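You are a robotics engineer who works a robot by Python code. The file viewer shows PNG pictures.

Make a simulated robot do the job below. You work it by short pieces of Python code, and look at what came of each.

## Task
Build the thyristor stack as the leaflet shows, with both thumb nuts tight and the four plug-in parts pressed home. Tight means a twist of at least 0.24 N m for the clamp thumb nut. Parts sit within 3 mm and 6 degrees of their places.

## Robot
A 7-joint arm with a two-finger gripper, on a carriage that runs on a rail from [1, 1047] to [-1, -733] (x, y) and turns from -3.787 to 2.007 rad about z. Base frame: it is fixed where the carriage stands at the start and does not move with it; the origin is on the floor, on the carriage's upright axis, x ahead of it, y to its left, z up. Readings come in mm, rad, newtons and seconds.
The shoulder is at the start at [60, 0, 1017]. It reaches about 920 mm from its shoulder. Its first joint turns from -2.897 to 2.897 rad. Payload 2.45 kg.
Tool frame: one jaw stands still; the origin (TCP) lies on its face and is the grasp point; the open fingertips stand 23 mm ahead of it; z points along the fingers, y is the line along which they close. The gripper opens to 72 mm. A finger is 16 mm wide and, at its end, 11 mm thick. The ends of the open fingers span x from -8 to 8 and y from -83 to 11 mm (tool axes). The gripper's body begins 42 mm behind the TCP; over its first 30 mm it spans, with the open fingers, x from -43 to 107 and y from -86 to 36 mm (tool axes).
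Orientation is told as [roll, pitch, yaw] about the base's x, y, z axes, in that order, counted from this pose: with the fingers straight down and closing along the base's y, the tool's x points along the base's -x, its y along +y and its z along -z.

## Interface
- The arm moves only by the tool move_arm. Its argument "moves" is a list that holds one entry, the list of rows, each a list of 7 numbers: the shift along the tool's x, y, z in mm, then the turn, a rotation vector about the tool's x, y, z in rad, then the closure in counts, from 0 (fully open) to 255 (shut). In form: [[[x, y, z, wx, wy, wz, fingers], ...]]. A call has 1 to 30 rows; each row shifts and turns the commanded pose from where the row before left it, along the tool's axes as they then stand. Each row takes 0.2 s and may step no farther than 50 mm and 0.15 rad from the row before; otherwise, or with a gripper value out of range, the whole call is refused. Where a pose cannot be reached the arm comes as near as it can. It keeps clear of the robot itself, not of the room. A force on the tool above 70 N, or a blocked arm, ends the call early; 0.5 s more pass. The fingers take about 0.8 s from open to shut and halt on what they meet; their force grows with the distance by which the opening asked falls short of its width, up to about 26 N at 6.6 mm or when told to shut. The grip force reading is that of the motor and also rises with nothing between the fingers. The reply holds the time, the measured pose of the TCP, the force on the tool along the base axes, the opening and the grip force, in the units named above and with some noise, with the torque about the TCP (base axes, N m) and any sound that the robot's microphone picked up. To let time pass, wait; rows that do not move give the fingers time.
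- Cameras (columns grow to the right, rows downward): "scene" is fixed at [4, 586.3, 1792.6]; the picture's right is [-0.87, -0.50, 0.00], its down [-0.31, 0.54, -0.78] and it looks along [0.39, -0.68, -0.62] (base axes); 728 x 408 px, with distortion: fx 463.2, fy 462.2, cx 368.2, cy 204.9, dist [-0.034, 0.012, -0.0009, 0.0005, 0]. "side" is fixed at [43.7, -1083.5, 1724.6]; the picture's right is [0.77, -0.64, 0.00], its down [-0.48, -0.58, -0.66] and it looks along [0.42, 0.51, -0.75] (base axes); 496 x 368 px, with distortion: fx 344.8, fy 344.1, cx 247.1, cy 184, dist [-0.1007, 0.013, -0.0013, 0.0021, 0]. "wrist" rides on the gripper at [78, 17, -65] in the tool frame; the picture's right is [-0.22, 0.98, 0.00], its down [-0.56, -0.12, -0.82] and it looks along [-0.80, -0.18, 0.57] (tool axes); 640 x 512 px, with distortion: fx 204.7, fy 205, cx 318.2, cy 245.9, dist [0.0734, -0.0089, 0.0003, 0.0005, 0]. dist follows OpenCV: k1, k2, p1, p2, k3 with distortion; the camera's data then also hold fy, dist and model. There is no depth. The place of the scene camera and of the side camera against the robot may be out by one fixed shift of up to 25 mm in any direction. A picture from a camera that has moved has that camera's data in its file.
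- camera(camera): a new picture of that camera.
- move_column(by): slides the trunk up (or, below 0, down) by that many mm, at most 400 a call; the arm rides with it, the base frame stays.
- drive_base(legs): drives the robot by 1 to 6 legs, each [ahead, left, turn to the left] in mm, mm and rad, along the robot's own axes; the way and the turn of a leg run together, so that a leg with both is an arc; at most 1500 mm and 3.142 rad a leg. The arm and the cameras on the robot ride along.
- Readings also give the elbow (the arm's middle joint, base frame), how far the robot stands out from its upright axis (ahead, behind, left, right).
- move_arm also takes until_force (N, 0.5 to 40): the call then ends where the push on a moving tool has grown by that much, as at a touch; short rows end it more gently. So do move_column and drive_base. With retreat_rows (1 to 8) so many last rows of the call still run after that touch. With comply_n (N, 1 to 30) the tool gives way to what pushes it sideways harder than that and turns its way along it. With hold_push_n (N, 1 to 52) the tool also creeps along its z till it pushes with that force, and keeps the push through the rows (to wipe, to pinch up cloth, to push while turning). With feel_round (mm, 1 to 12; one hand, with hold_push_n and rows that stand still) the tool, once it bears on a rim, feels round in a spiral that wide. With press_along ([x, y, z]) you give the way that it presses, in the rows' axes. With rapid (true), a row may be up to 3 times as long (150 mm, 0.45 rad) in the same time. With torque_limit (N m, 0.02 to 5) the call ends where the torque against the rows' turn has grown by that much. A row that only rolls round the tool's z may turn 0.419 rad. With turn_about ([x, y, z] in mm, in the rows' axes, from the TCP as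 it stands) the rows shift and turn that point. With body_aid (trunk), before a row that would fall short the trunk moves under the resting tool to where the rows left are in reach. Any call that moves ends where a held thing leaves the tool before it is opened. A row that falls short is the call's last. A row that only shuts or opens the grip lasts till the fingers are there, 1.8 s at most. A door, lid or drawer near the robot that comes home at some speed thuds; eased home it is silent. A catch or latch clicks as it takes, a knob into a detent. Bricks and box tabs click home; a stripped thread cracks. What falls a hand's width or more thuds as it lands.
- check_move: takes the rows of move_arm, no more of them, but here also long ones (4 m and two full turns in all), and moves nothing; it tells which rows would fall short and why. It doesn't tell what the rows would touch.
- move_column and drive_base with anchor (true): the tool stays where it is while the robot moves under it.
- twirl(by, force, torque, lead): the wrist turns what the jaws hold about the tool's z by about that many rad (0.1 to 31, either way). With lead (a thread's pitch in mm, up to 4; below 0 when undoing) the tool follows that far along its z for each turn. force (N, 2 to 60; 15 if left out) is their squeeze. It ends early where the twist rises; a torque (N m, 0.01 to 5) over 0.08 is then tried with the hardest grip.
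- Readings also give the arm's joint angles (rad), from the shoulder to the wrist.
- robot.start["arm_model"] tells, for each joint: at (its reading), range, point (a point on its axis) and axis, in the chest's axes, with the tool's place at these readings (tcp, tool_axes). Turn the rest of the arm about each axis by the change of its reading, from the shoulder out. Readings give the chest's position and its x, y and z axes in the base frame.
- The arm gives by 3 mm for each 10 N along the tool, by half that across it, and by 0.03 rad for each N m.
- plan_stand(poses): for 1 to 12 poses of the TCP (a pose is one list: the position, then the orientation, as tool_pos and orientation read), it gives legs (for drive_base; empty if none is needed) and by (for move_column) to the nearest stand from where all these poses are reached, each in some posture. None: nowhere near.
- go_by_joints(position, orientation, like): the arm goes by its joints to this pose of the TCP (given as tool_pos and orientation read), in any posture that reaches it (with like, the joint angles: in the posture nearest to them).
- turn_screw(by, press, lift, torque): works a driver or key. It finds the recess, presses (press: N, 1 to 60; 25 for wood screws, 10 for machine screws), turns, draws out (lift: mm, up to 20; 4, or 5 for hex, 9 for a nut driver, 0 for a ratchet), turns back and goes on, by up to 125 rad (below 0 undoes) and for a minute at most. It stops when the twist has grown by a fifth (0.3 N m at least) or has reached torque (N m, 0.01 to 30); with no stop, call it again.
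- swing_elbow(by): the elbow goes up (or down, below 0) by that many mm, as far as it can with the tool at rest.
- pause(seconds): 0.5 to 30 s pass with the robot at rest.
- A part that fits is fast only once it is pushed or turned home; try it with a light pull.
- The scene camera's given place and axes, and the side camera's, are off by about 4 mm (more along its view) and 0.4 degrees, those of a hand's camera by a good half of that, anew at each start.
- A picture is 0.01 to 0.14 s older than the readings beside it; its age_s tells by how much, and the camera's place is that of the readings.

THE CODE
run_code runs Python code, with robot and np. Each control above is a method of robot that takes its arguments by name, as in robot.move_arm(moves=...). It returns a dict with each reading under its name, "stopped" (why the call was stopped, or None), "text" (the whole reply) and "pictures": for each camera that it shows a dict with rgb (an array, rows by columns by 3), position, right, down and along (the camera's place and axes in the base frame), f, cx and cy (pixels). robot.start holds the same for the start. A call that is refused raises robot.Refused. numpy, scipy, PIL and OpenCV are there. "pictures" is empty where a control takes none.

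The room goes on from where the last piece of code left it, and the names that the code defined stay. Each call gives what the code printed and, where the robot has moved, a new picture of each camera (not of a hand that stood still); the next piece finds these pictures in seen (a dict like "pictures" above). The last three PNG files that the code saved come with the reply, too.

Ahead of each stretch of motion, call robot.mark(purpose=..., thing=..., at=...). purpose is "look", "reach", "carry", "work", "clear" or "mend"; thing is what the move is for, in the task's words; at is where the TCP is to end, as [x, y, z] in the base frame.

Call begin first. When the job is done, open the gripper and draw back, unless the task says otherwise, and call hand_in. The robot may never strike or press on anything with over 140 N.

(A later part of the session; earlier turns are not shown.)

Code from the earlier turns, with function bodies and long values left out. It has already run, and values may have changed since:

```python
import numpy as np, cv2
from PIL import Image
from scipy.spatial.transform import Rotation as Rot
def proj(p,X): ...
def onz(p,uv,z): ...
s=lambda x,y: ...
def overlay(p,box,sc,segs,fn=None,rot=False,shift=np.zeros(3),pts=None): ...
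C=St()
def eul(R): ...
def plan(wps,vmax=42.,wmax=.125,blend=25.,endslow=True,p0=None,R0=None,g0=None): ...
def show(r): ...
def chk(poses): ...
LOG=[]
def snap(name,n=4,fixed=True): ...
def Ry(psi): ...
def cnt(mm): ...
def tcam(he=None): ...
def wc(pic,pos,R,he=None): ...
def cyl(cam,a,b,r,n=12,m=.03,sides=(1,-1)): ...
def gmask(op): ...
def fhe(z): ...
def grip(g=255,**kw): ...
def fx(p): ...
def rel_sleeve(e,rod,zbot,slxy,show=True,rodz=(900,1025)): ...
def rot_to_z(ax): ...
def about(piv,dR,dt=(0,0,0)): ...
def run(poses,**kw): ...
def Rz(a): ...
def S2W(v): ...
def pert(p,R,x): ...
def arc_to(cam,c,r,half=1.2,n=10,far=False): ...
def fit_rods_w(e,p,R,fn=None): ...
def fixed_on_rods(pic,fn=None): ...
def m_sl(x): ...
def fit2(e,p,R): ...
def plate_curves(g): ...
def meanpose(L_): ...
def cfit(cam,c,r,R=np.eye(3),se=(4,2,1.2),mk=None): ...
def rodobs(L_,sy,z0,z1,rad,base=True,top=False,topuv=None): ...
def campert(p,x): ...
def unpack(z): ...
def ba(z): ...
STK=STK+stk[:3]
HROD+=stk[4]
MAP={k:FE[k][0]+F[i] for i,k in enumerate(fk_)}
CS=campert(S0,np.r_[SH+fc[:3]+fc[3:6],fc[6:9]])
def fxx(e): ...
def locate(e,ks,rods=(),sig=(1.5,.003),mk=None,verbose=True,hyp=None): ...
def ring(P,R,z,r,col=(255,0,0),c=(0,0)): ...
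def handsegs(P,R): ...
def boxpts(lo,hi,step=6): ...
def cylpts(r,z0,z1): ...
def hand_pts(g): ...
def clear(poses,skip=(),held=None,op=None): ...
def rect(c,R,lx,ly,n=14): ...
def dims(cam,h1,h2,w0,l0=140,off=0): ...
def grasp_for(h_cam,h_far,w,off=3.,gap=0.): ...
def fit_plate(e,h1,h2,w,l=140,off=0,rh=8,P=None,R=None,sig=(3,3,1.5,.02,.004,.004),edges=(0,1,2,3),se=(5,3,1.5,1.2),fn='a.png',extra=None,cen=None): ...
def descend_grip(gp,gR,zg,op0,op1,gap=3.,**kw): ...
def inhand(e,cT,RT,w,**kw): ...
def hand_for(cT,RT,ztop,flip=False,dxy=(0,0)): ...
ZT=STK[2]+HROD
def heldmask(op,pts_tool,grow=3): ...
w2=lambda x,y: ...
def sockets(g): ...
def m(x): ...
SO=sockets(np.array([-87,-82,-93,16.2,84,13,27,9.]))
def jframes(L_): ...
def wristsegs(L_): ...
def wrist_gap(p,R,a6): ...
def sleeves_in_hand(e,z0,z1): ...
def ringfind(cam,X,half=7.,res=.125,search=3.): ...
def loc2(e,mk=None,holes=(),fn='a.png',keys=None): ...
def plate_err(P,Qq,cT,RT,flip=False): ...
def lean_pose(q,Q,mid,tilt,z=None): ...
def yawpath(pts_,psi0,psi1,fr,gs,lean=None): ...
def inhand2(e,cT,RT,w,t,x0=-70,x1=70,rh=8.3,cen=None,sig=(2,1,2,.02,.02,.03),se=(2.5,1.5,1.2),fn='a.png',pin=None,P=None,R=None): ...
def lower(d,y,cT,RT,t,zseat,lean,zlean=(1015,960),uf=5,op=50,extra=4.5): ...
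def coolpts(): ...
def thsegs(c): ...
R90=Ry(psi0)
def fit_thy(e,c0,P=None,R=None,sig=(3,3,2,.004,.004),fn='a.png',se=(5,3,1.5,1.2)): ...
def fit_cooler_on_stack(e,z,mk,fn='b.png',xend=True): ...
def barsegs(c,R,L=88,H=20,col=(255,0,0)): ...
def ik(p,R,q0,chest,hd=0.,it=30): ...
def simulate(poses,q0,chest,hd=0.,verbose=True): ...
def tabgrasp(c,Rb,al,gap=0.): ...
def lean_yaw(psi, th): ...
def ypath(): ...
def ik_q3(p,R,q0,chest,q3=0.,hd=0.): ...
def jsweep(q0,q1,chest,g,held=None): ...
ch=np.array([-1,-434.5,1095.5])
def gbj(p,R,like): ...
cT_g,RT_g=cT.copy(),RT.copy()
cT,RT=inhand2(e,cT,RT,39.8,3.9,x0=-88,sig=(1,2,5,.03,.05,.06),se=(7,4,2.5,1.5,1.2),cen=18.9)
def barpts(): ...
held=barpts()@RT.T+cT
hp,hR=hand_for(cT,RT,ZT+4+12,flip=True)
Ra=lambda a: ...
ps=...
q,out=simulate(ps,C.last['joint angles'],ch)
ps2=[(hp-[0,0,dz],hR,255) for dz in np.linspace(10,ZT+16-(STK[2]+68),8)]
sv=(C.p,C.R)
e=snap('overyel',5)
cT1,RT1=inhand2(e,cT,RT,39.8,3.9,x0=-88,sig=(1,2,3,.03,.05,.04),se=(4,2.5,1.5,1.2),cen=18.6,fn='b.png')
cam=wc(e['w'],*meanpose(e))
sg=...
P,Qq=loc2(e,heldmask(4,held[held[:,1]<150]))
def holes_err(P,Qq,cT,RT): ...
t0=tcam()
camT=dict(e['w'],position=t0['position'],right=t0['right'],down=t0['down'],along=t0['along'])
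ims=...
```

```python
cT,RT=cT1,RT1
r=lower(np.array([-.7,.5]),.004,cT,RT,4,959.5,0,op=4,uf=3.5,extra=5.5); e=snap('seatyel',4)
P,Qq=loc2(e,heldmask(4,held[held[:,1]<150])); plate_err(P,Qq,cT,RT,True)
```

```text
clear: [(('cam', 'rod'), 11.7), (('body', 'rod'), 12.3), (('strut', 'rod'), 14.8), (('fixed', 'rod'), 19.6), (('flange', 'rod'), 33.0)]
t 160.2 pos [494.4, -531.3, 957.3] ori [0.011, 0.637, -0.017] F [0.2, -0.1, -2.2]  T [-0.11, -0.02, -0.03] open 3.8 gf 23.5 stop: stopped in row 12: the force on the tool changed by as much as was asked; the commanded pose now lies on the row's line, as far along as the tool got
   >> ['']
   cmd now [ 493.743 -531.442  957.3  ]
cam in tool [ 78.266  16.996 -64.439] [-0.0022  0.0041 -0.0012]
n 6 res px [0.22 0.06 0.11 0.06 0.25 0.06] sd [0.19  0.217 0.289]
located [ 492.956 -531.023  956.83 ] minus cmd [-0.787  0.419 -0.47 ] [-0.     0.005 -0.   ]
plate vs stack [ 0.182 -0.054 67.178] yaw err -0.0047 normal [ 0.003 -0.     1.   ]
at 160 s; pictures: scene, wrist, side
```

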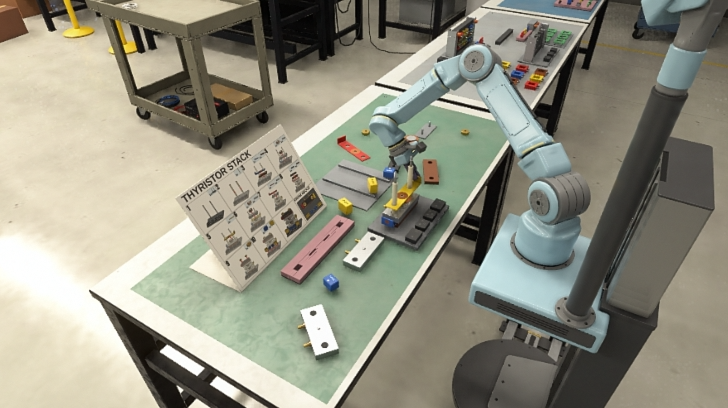

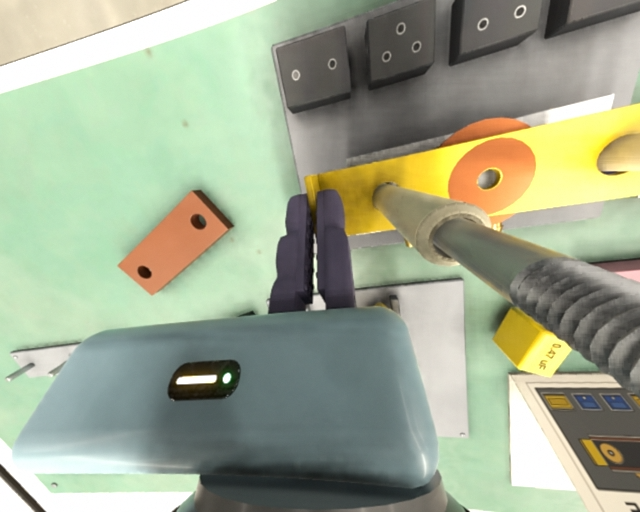

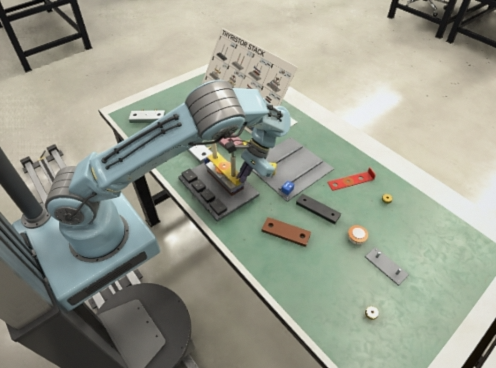

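```python
h1=onz(CS,s(215,1166),860.2); h2=onz(CS,s(273,1325),860.2); print(h1,h2,np.linalg.norm(h1-h2))
B=np.array([-.9,.6,-.5])
gp,gR,psi=grasp_for(h1,h2,56,2.5,4); print(gp,psi)
p0=C.p.copy(); Rl=C.R.copy()
robot.mark(purpose='clear',thing='yellow busbar',at=[500,-535,1105])
run([(p0,Rl,cnt(14)),(p0+[0,2,.5],Rl,cnt(20))])
ps=plan([(p0+[2,2,30],Rl,cnt(20)),(p0+[6,-8,140],Rl,cnt(26)),((470,-420,1125),lean_yaw(.6,.42),cnt(45)),((440,-200,1080),lean_yaw(1.55,.15),cnt(66)),((gp[0],gp[1]-10,960),Ry(psi-.1),0),((gp[0],gp[1],920),gR,0)],blend=20,wmax=.138)
clear(ps); chk(ps); simulate(ps,C.last['joint angles'],ch)
```

```text
[496.454  18.702 860.2  ] [419.231  80.817 860.2  ] 99.10473526508194
[439.734  23.258 860.2  ] 2.464197473550997
t 161.2 pos [493.1, -527.8, 958.2] ori [0.008, 0.635, -0.019] F [0.3, 0.1, -0.1]  T [0.02, -0.02, 0.01] open 19.9 gf 0.1 stop: None
   err [-0.643  1.642  0.4  ] [-0.0031  0.0005 -0.0007] q [0.63, 0.958, 0.698, 1.665, -1.038, 1.695, -0.185]
clear: [(('body', 'rod'), 12.5), (('strut', 'rod'), 15.2), (('fixed', 'rod'), 17.7), (('cam', 'rod'), 17.7), (('flange', 'rod'), 32.5)]
24 every row is in reach
q end [-0.336  1.193  1.033  1.47  -1.461  1.32  -1.246] min [-0.336  0.571  0.709  1.47  -1.461  1.32  -1.246] max [ 0.636  1.193  1.167  1.911 -1.035  2.038 -0.221] err 0.0 arm-rod 86.4 end 161.1
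at 161 s; pictures: scene, wrist, side
```

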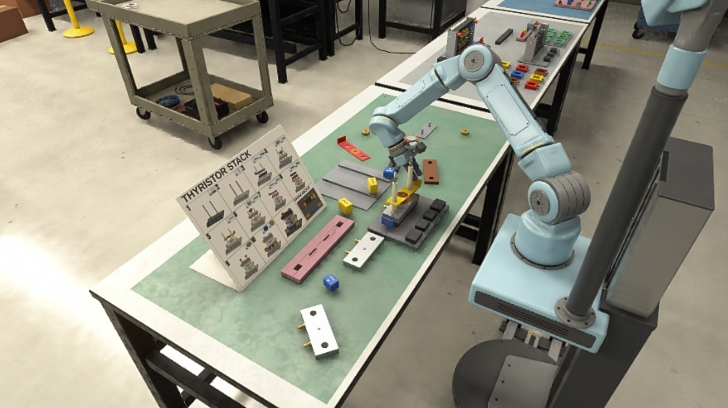

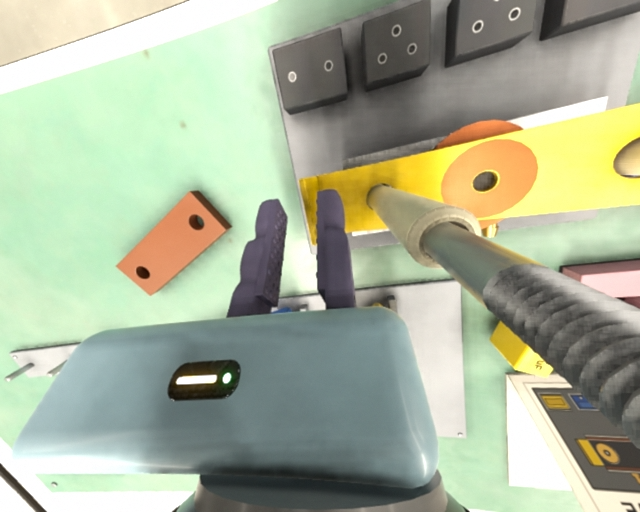

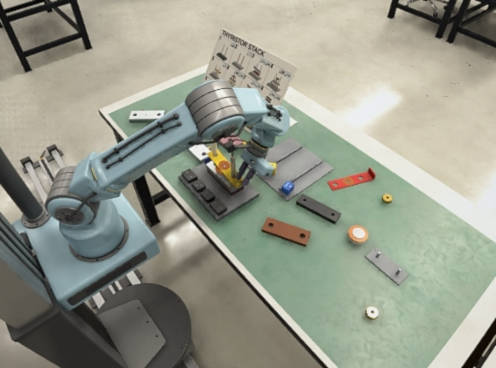

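```python
ps=plan([(p0+[2,2,30],Rl,cnt(20)),(p0+[4,-2,90],Rl,cnt(30)),(p0+[4,-2,175],Rl,0)],blend=15)
clear(ps); q,_=simulate(ps,C.last['joint angles'],ch)
pre=np.r_[gp[:2],922]
q1,er=ik_q3(pre,gR,[-.8,.9,.1,1.5,-.3,1.,-1.9],ch,.1); print(q1,er); jsweep(q,q1,ch,0)
```

```text
clear: [(('body', 'rod'), 12.3), (('strut', 'rod'), 14.9), (('cam', 'rod'), 17.4), (('fixed', 'rod'), 17.6), (('flange', 'rod'), 32.5)]
q end [ 0.627  0.692  0.721  1.517 -1.102  2.161 -0.559] min [ 0.624  0.692  0.709  1.517 -1.102  1.74  -0.559] max [ 0.634  0.926  0.726  1.656 -1.035  2.161 -0.217] err 0.0 arm-rod 85.2 end 203.7
[-0.817  0.917  0.1    1.47  -0.348  0.886 -1.736] 7.922380973468535e-11
clear: [(('fixed', 'rod'), 30.6), (('fixed', 'table'), 58.5), (('moving', 'table'), 58.5), (('moving', 'rod'), 60.3), (('cam', 'rod'), 70.2)]
tcp [(498, -533, 1132), (531, -452, 1092), (548, -360, 1053), (548, -263, 1015), (529, -164, 980), (493, -67, 948), (440, 23, 922)]
at 161 s; pictures: none, as the robot has not moved
```

```python
ps=plan([(p0+[2,2,30],Rl,cnt(20)),(p0+[4,-2,90],Rl,cnt(30)),(p0+[4,-2,158],Rl,cnt(50)),((490,-345,1112),lean_yaw(.35,.42),0)],blend=18)
clear(ps); chk(ps); run(ps)
q=np.array(C.last['joint angles']); jsweep(q,q1,ch,0)
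robot.mark(purpose='reach',thing='second cooler block',at=[float(gp[0]),float(gp[1]),865])
r=gbj(pre,gR,q1); e=snap('precool2',4)
c,Rp=fit_plate(e,h2,h1,55.7,l=139.7,rh=8.3,se=(7,4,2,1.2))
```

```text
clear: [(('body', 'rod'), 12.4), (('strut', 'rod'), 15.1), (('cam', 'rod'), 17.6), (('fixed', 'rod'), 17.7), (('flange', 'rod'), 32.5)]
10 every row is in reach
t 163.6 pos [490.3, -344.3, 1110.9] ori [-0.004, 0.417, 0.348] F [-0.4, 1.3, 0.1]  T [-0.01, 0.03, 0.02] open 70.4 gf 0.1 stop: None
   err [ 0.3  0.7 -1.1] [-0.0024 -0.0041 -0.0004] q [0.375, 0.656, 0.902, 1.695, -0.981, 1.777, -0.229]
clear: [(('moving', 'rod'), 36.0), (('fixed', 'rod'), 58.5), (('fixed', 'table'), 58.5), (('moving', 'table'), 58.5), (('body', 'rod'), 93.2)]
tcp [(490, -349, 1112), (501, -289, 1076), (503, -226, 1041), (498, -162, 1007), (485, -99, 974), (465, -38, 945), (440, 23, 922)]
t 167.3 pos [440.1, 22.3, 921.8] ori [0.0, 0.005, 2.462] F [-1.0, 0.0, 0.2]  T [0.0, -0.02, 0.02] open 70.4 gf 0.1 stop: None
   err [ 0.366 -0.958 -0.2  ] [-0.003 -0.004 -0.002] q [-0.789, 0.913, 0.133, 1.477, -0.391, 0.89, -1.707] elbow [298.5, -181.0, 1311.2] chest [-1.2, -432.7, 1093.7]
cam in tool [ 77.133  15.339 -65.615] [-0.0023  0.0014 -0.0034]
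fit [ 1.098 -0.475  1.155 -0.006  0.006  0.002 -0.034] 
 sd [0.031 0.052 0.111 0.001 0.003 0.001 0.037] n 121 med 0.09
centre [458.401  48.701 861.355] yaw -0.6831 normal [-0.003 -0.006  1.   ] in tool [ -1.402 -31.525  60.645]
at 167 s; pictures: scene, wrist, side, a.png
```

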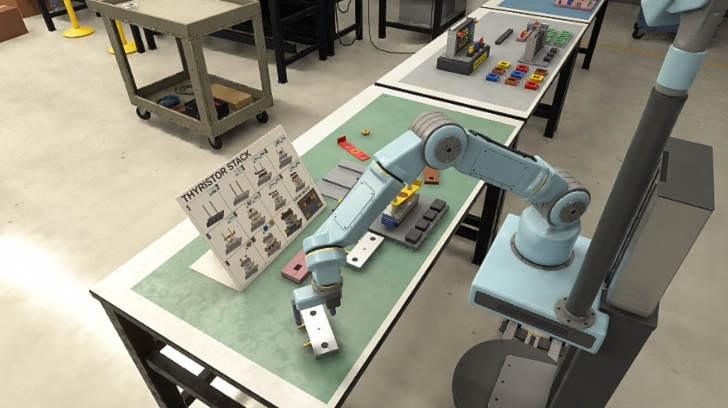

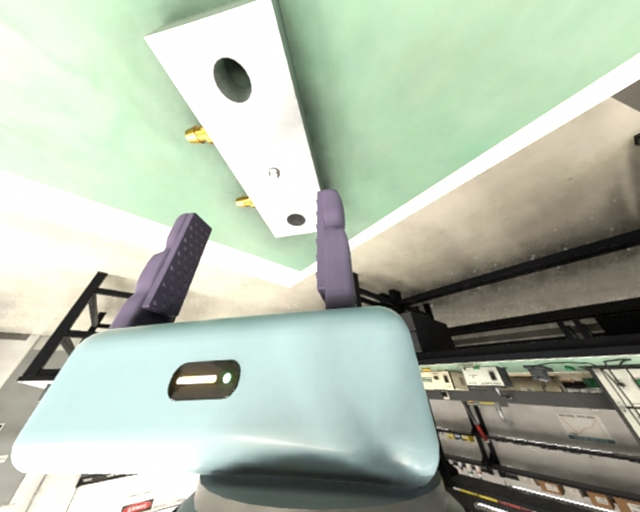

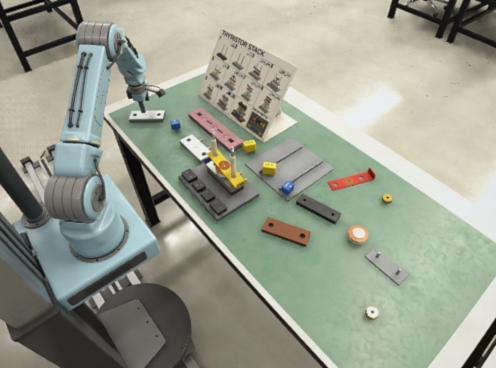

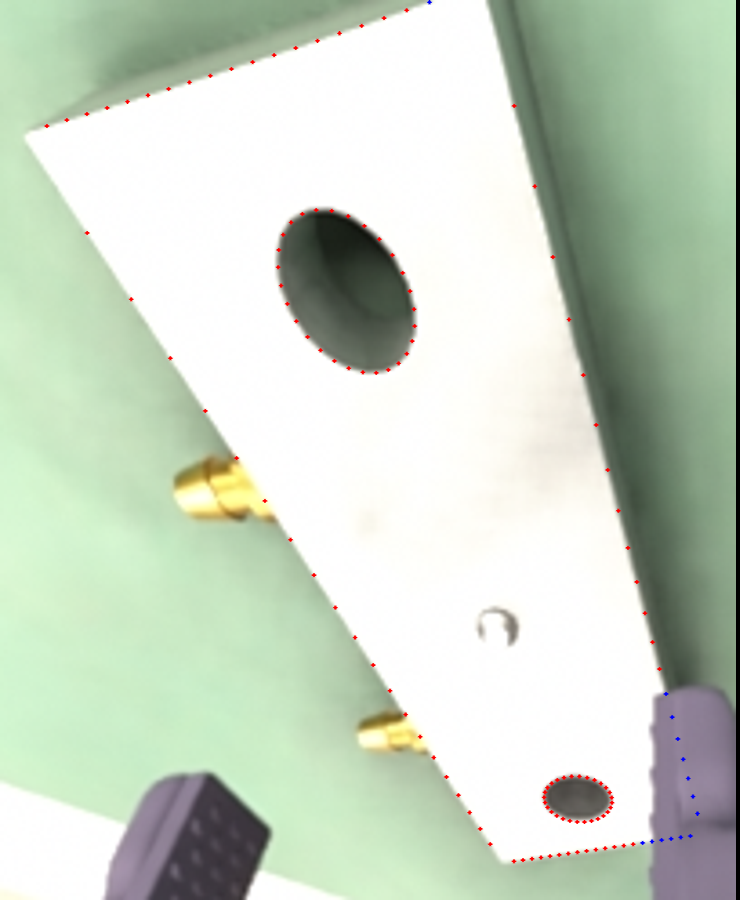

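```python
gp,gR,psi=grasp_for(c+Rp@[50,0,0],c-Rp@[50,0,0],55.6,2.5,0); zg=c[2]-20+3+23
r=descend_grip(gp,gR,zg,68,62,gap=3.5)
r=grip(255); assert 54.5<r['opening']<56.5
e=snap('gripcool2',4,fixed=False)
cT,RT=inhand(e,C.R.T@(c-C.p),C.R.T@Rp,55.5,l=139.6,rh=8.35,sig=(2,2,2,.02,.02,.02))
RTn=Rz(np.arctan2(RT[1,0],RT[0,0]))@np.diag([1.,-1,-1])
hp,hR=hand_for(cT,RTn,ZT+20+9); hp=hp-np.array([-1,.8,0]); held=coolpts()@RT.T+cT
robot.mark(purpose='carry',thing='second cooler block',at=[float(hp[0]),float(hp[1]),953])
p0=C.p.copy()
ps=plan([(p0+[0,0,50],None),((440,-130,1040),Ry(2.05)),((450,-290,1096),Ry(1.68)),(hp+[-1,14,14],hR),(hp,hR)],blend=22)
clear(ps,held=held,op=56); chk(ps)
run(ps); e=snap('overcool2',4)
cT,RT=inhand(e,cT,RT,55.5,l=139.6,rh=8.35,sig=(1,1,1,.02,.02,.02),se=(2,1.5,1.2))
P,Qq=loc2(e,heldmask(56,held)); d,y=plate_err(P,Qq,cT,RT)
cs_,cd_=fxx(e); u=proj(cd_,STK+[0,0,90])[0]; a=overlay(cd_,(int(u[0])-35,int(u[1])-40,int(u[0])+35,int(u[1])+30),12,[])
u=proj(cs_,STK+[0,0,90])[0]; b=overlay(cs_,(int(u[0])-35,int(u[1])-40,int(u[0])+35,int(u[1])+30),12,[]); Image.fromarray(np.hstack([a,b])).save('b.png')
```

```text
t 168.7 pos [442.9, 25.6, 866.7] ori [0.002, 0.003, 2.462] F [-0.4, -0.8, 0.1]  T [-0.01, 0.0, 0.04] open 61.6 gf 0.1 stop: None
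   err [ 0.17   0.117 -0.655] [-0.0034 -0.0011  0.0035] q [-0.789, 1.016, 0.131, 1.45, -0.387, 0.803, -1.667]
t 169.8 pos [443.0, 25.6, 866.7] ori [0.002, 0.003, 2.46] F [-0.2, -1.2, 1.2] [-0.13, -0.02, 0.12] T [0.17, -0.03, -0.02] open 55.4 gf 25.6 stop: None
   err [ 0.27   0.117 -0.655] [-0.0034 -0.0011  0.0015] q [-0.789, 1.016, 0.131, 1.45, -0.387, 0.803, -1.667]
cam in tool [ 78.671  17.337 -66.23 ] [-0.0023  0.0025 -0.0036]
fit [-0.159 -0.306  0.055 -0.004  0.008 -0.001 -0.095] 
 sd [0.029 0.048 0.063 0.001 0.002 0.001 0.031] n 113 med 0.11
centre [458.085  48.564 861.41 ] yaw -0.6875 normal [-0.004 -0.007  1.   ] in tool [ -2.659 -27.594   5.944]
clear: [(('held', 'table'), 7.3), (('held', 'rod'), 8.0), (('fixed', 'table'), 11.6), (('moving', 'table'), 11.6), (('moving', 'rod'), 33.8)]
15 every row is in reach
t 173.3 pos [459.2, -445.4, 1080.4] ori [0.002, 0.003, 1.556] F [0.1, -0.4, -3.0]  T [0.01, 0.06, 0.01] open 55.4 gf 25.6 stop: None
   err [-0.417  0.142 -0.246] [-0.003   0.002  -0.0019] q [-0.098, 0.29, -0.166, 2.107, -0.168, 0.876, -1.883]
cam in tool [ 77.478  18.49  -65.731] [ 0.0021  0.0039 -0.003 ]
fit [-0.14   0.196 -0.088  0.     0.013  0.004 -0.167] 
 sd [0.029 0.051 0.064 0.001 0.002 0.001 0.031] n 113 med 0.14
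centre [ 487.442 -443.103 1074.614] yaw -1.588 normal [-0.013 -0.005  1.   ] in tool [ -2.798 -27.791   6.032]
n 7 res px [0.02 0.02 0.14 0.03 0.1  0.06 0.1 ] sd [0.385 0.355 0.399]
located [ 458.064 -444.575 1080.921] minus cmd [-1.553  0.967  0.275] [-0.004  0.001  0.   ]
plate vs stack [ -0.364   0.286 214.684] yaw err 0.0003 normal [-0.011 -0.001  1.   ]
at 173 s; pictures: scene, wrist, side, a.png, b.png
```

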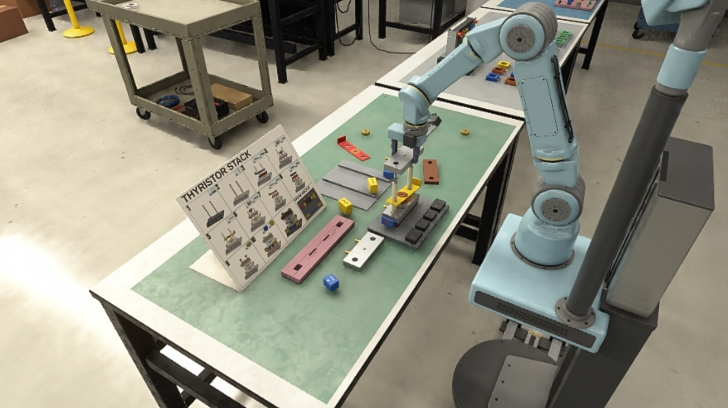

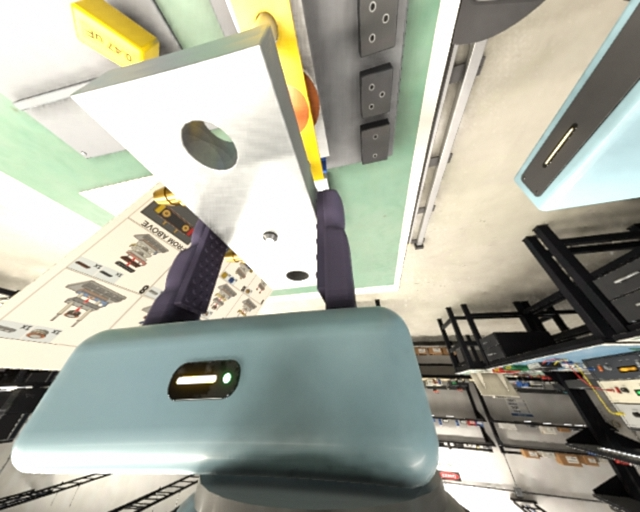

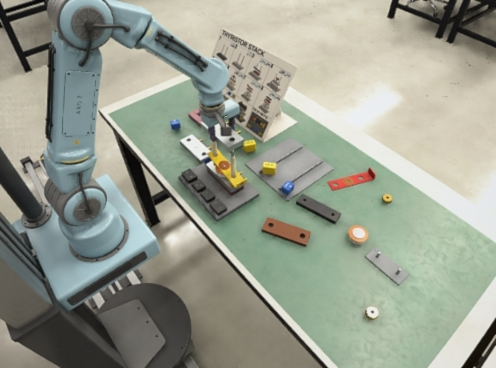

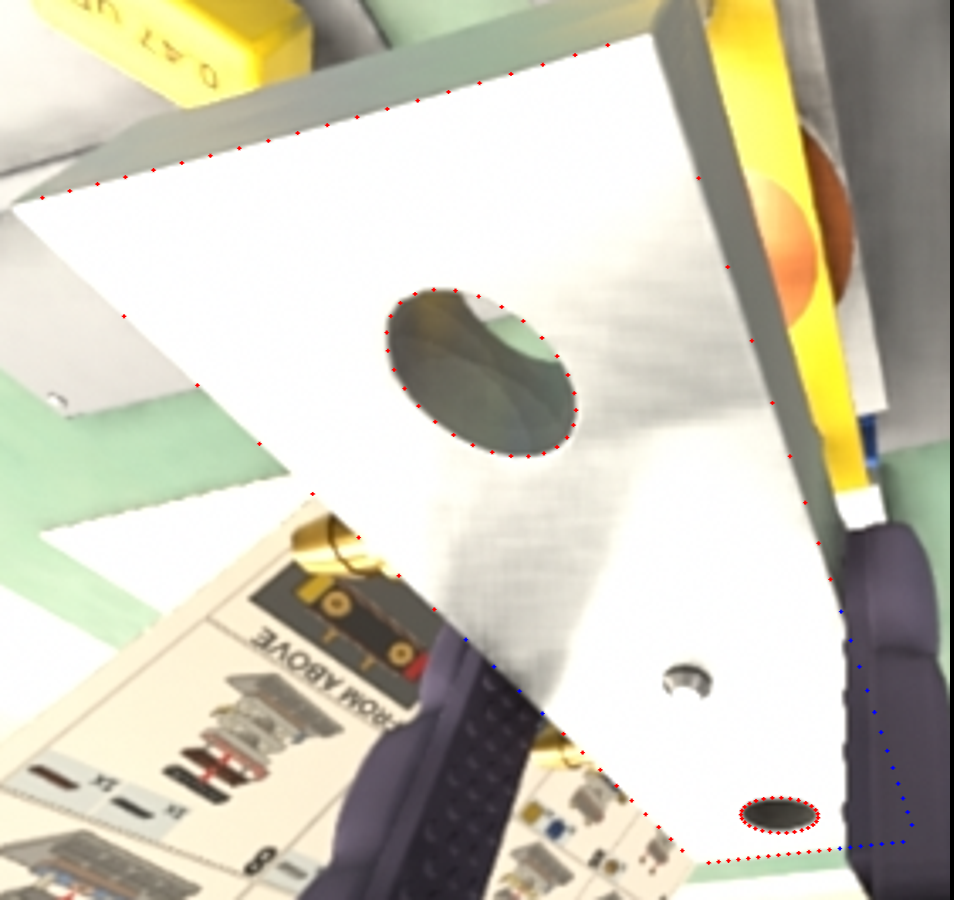

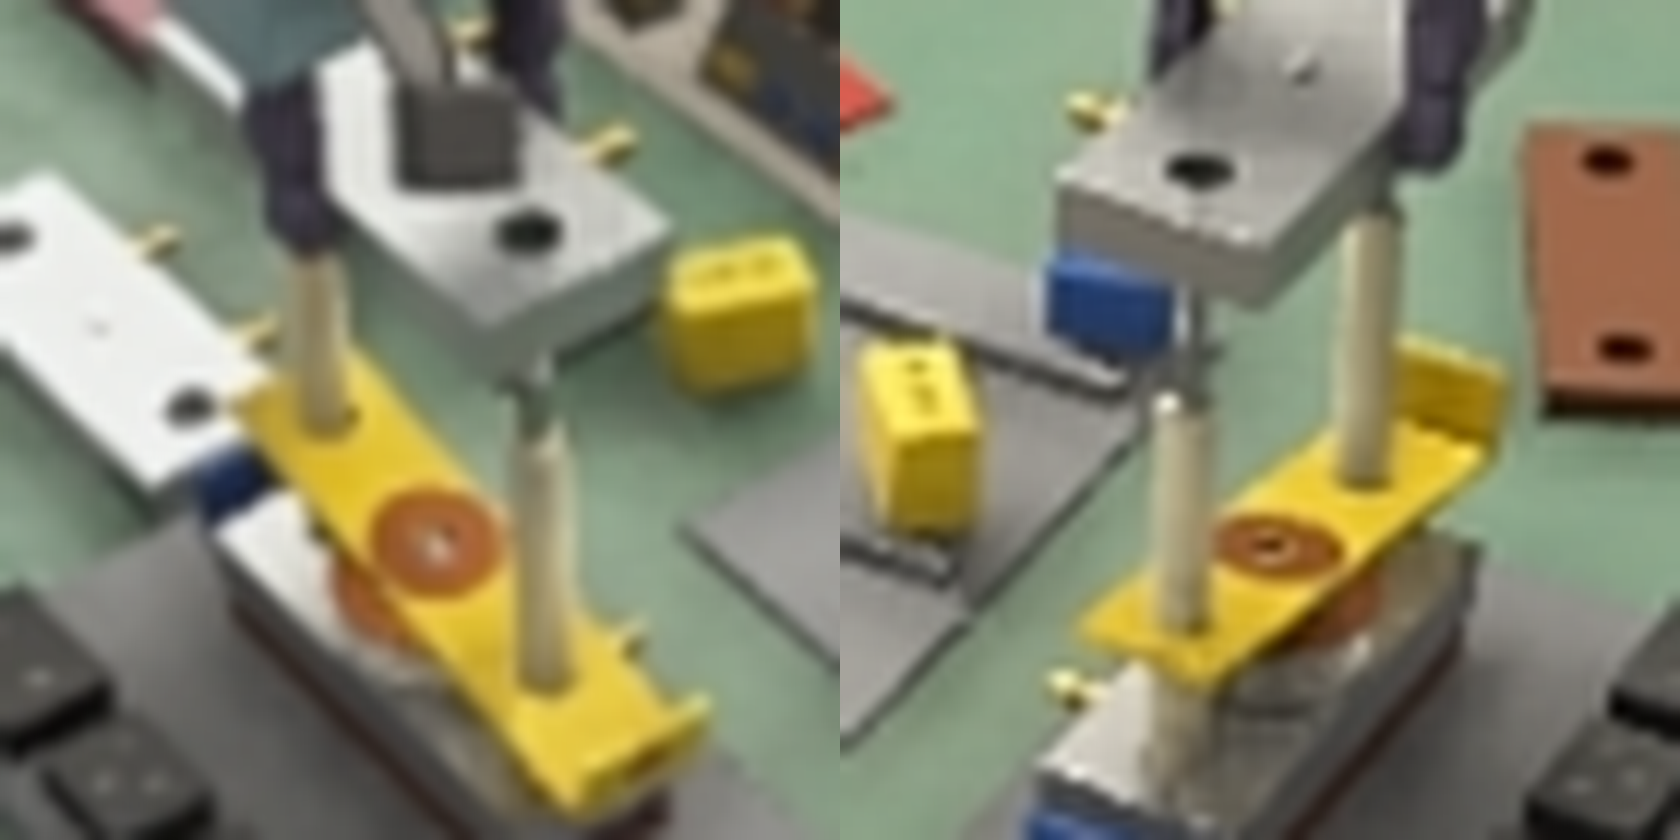

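```python
r=lower(d,y,cT,RT,20,953.8,0,op=56,uf=6); e=snap('seatcool2',4)
P,Qq=loc2(e,heldmask(56,held)); cT1,RT1=inhand(e,cT,RT,55.5,l=139.6,rh=8.35,sig=(1,1,1,.02,.02,.05),se=(2,1.5,1.2)); d,y=plate_err(P,Qq,cT,RT)
def stackview(e,fn='b.png',z=90):
    ims=[]
    for cam in fxx(e):
        u=proj(cam,STK+[0,0,z])[0]; ims.append(overlay(cam,(int(u[0])-38,int(u[1])-42,int(u[0])+38,int(u[1])+34),11,[]))
    Image.fromarray(np.hstack(ims)).save(fn)
stackview(e)
```

```text
clear: [(('link6', 'rod'), 7.2), (('box', 'rod'), 8.0), (('flange', 'rod'), 14.2), (('body', 'rod'), 16.3), (('strut', 'rod'), 22.9)]
t 179.6 pos [460.2, -444.2, 954.3] ori [-0.001, -0.001, 1.556] F [-0.6, 0.2, -1.9]  T [-0.01, 0.09, 0.03] open 55.4 gf 26.1 stop: stopped in row 12: the force on the tool changed by as much as was asked; the commanded pose now lies on the row's line, as far along as the tool got
   >> ['']
   cmd now [ 459.98  -445.819  954.3  ]
cam in tool [ 79.295  16.962 -65.396] [ 0.0008  0.0033 -0.0018]
n 7 res px [0.02 0.02 0.01 0.01 0.   0.02 0.01] sd [0.171 0.117 0.253]
located [ 458.981 -444.039  954.173] minus cmd [-0.999  1.78  -0.127] [-0.001 -0.001  0.   ]
fit [ 0.074 -0.077  0.12  -0.     0.012 -0.002 -0.241] 
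 sd [0.033 0.055 0.08  0.001 0.002 0.001 0.033] n 86 med 0.12
centre [ 487.727 -443.462  948.388] yaw -1.5886 normal [-0.012 -0.003  1.   ] in tool [ -2.723 -27.714   5.912]
plate vs stack [ 0.569  0.83  88.013] yaw err -0.0001 normal [-0.014 -0.004  1.   ]
at 180 s; pictures: scene, wrist, side, a.png, b.png
```

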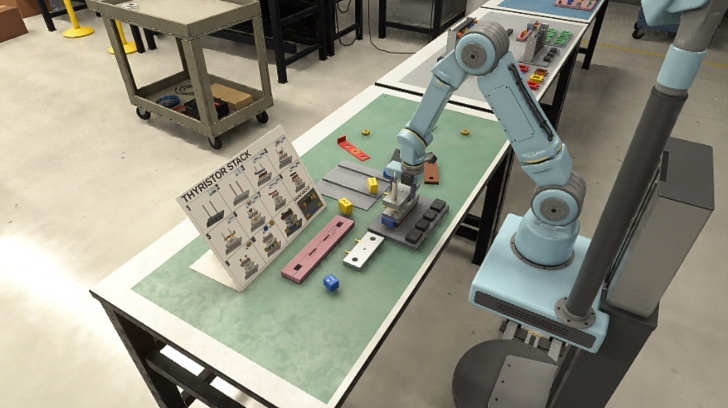

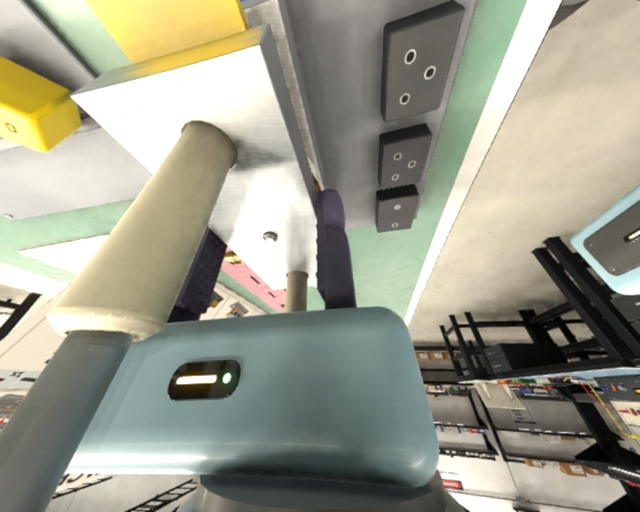

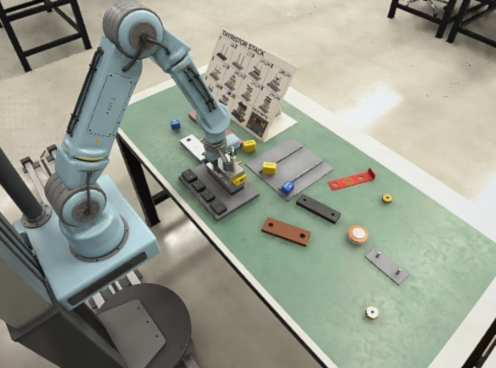

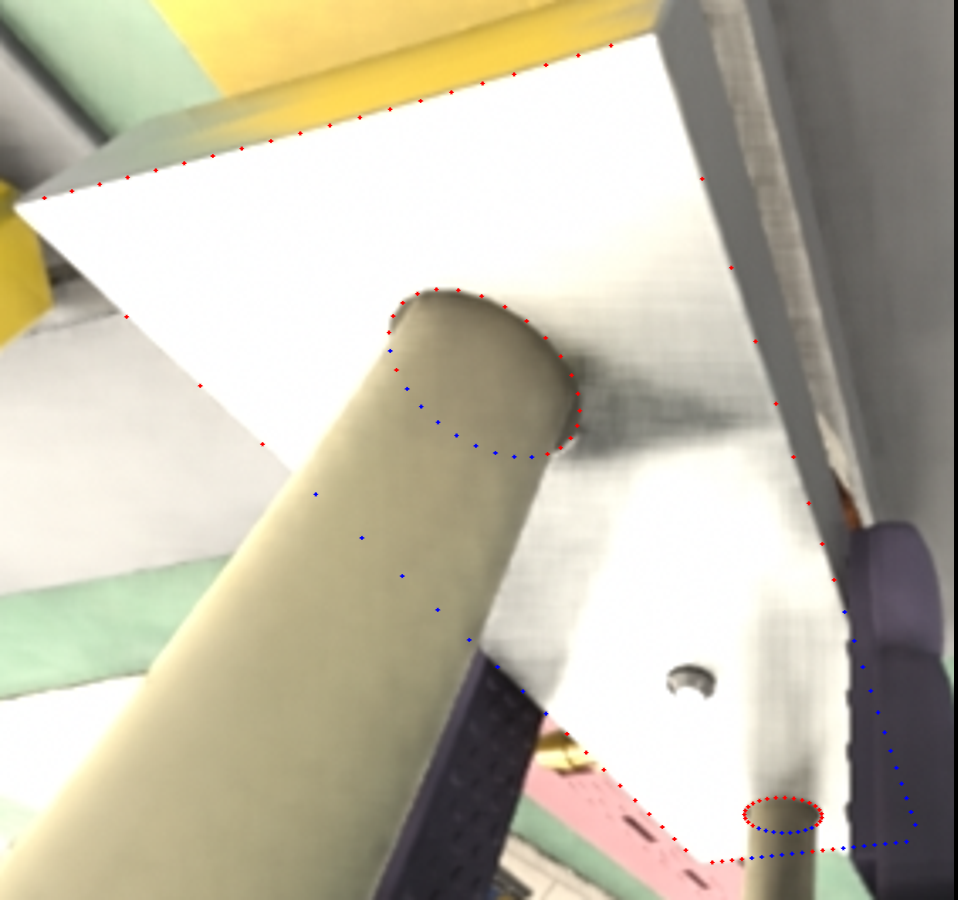

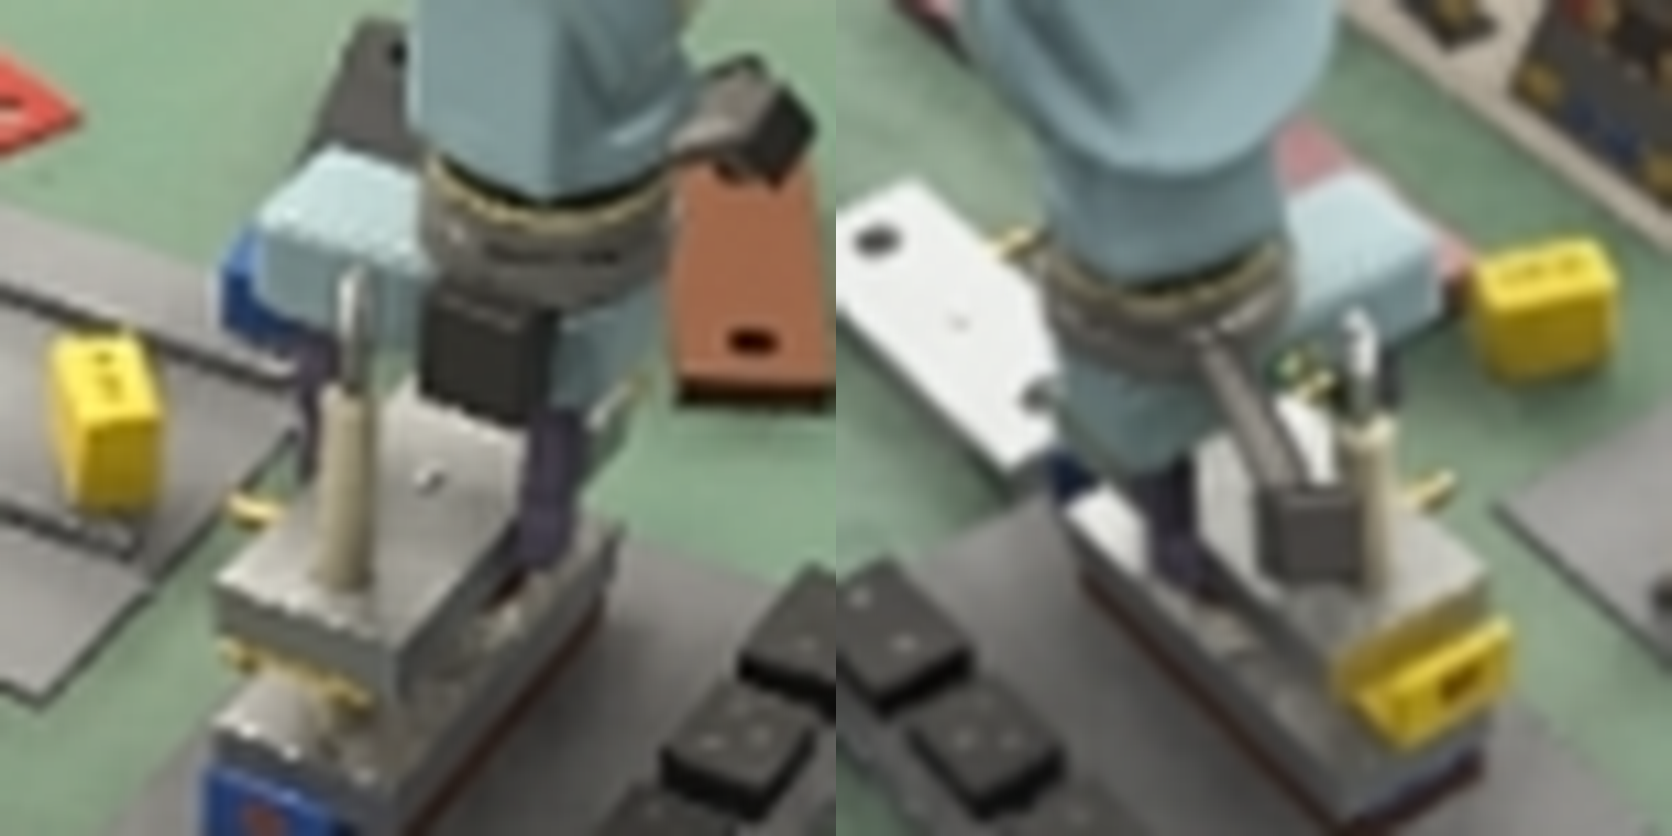

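```python
C.p[2]=954.; p0=C.p+[0,-.5,0]
robot.mark(purpose='clear',thing='second cooler block',at=[374,-446,1005])
ps=[(p0,C.R,255),(p0+[0,0,-.2],C.R,cnt(62)),(p0+[-1.8,0,1.],C.R,cnt(64))]+plan([(p0+[-4,0,34],R90,cnt(66)),((374,-446,1003),R90,0)],p0=p0+[-1.8,0,1],g0=cnt(64),blend=12)
clear(ps); chk(ps); run(ps)
robot.mark(purpose='reach',thing='second thyristor',at=[630,-866,873])
r=robot.drive_base(legs=[[0,-275,0]]); show(r); print(r['chest position'],r['robot x, y, heading'],r['joint angles'])
e=snap('drv2',3); p_,R_=meanpose(e); print(p_-C.p,Rot.from_matrix(R_@C.R.T).as_rotvec())
```

```text
clear: [(('box', 'rod'), 8.1), (('link6', 'rod'), 9.9), (('flange', 'rod'), 13.7), (('body', 'rod'), 15.8), (('strut', 'rod'), 23.2)]
7 every row is in reach
t 181.6 pos [372.6, -446.2, 1003.7] ori [-0.006, -0.001, 1.554] F [0.5, 0.6, -0.3]  T [-0.04, -0.01, 0.0] open 71.9 gf 0.1 stop: None
   err [-1.4 -0.2  0.7] [ 0.0009 -0.006   0.0005] q [-0.056, 0.304, -0.122, 2.459, -0.01, 0.436, -1.812]
t 183.8 pos [373.0, -723.2, 1003.0] ori [-0.003, 0.0, 1.551] F [0.2, 0.0, 0.3]  T [0.01, 0.01, 0.0] open 71.9 gf 0.1 stop: None
[0.0, -707.9, 1094.9] [0.8, -710.5, 0.008] [-0.056, 0.305, -0.122, 2.457, -0.012, 0.44, -1.813]
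cam in tool [ 77.067  17.582 -65.353] [ 0.0008  0.0039 -0.0035]
[  -1.394 -276.823    0.031] [-0.002 -0.003 -0.001]
at 184 s; pictures: scene, wrist, side
```

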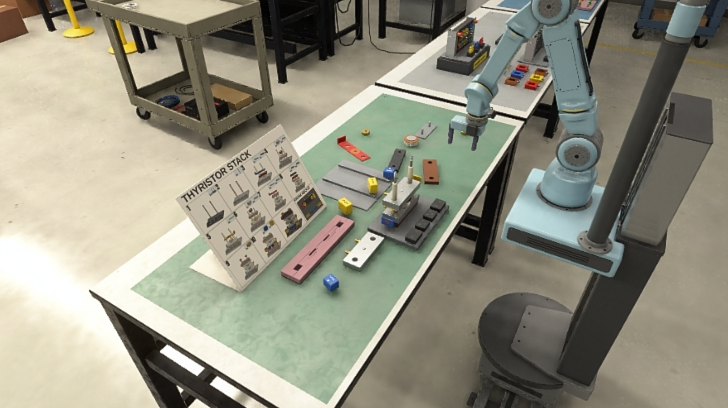

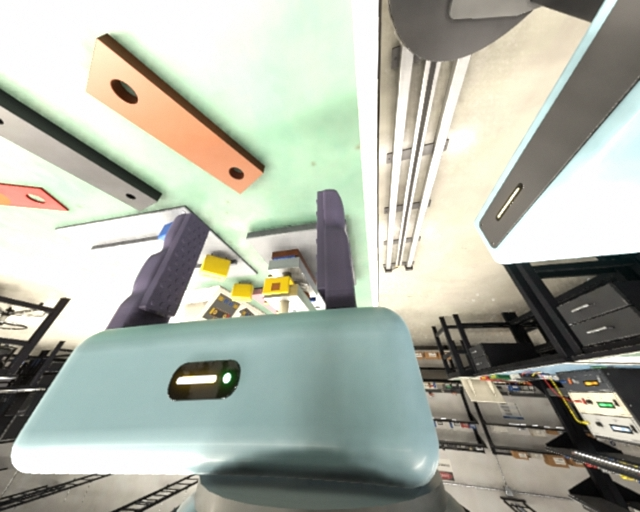

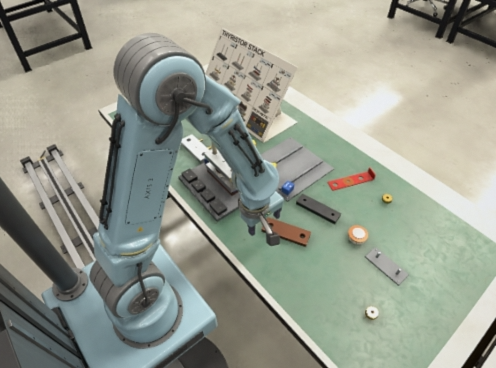

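```python
C.p=C.p+[0,-276.5,0]; ch=np.array([0,-709.5,1095.])
gp=MAP['t1']+R90@[0,29+3.5,0]+[1,-1,0]
ps=plan([((590,-850,955),R90,0),((gp[0],gp[1],935),R90,0),((gp[0],gp[1],915),R90,0)],blend=15); chk(ps); run(ps); e=snap('prethy2',4,fixed=False)
c,Rp=fit_thy(e,MAP['t1']+[1,-1,1.5])
assert np.linalg.norm(c-MAP['t1'])<7
gp=c+R90@[0,28.8,0]; zg=c[2]-16+23
r=descend_grip(gp,R90,zg,70,64,gap=3.5)
r=grip(255); e=snap('gripthy2',4,fixed=False)
c,Rp=fit_thy(e,c,sig=(2,1,1,.004,.004),se=(3,1.5,1.2),fn='b.png'); cT=C.R.T@(c-C.p)
```

```text
9 every row is in reach
t 186.1 pos [627.2, -867.9, 916.0] ori [-0.003, 0.0, 1.551] F [0.3, 0.7, -0.4]  T [-0.01, 0.0, 0.0] open 71.9 gf 0.1 stop: None
   err [-0.48  -1.549  1.   ] [-0.0001 -0.003  -0.0025] q [0.23, 0.915, -0.079, 1.497, -0.127, 0.85, -2.121]
cam in tool [ 77.841  16.271 -63.749] [-0.0003  0.0004 -0.0031]
fit [-0.776  1.224 -0.235  0.007  0.003 19.168 28.975  2.852] 
 sd [0.191 0.288 0.414 0.003 0.003 0.078 0.091 0.159] n 75 med 0.09
top centre [ 659.399 -865.69   866.123] in tool [ -1.211 -31.703  48.877] axis [ 0.003 -0.007  1.   ]
t 187.0 pos [631.0, -866.8, 874.0] ori [-0.002, -0.002, 1.551] F [-0.5, 0.4, 0.2]  T [-0.02, -0.04, 0.0] open 63.4 gf 0.1 stop: None
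   err [ 0.496 -1.611  0.877] [ 0.002  -0.002  -0.0025] q [0.234, 0.993, -0.066, 1.48, -0.11, 0.78, -2.093]
t 187.9 pos [631.3, -866.9, 874.0] ori [-0.002, -0.002, 1.551] F [0.4, -0.5, -0.1] [0.09, -0.02, 0.22] T [-0.02, 0.07, -0.02] open 57.1 gf 25.9 stop: None
   err [ 0.796 -1.711  0.877] [ 0.002  -0.002  -0.0025] q [0.234, 0.993, -0.066, 1.478, -0.11, 0.78, -2.093]
cam in tool [ 77.65   18.235 -64.492] [-0.0012  0.003  -0.0027]
fit [-0.177 -0.285 -0.274  0.001  0.002 19.147 28.988  2.18 ] 
 sd [0.228 0.329 0.38  0.004 0.003 0.105 0.091 0.27 ] n 29 med 0.1
top centre [ 659.223 -865.975  865.848] in tool [  0.288 -28.728   7.274] axis [ 0.002 -0.001  1.   ]
at 188 s; pictures: scene, wrist, side, a.png, b.png
```

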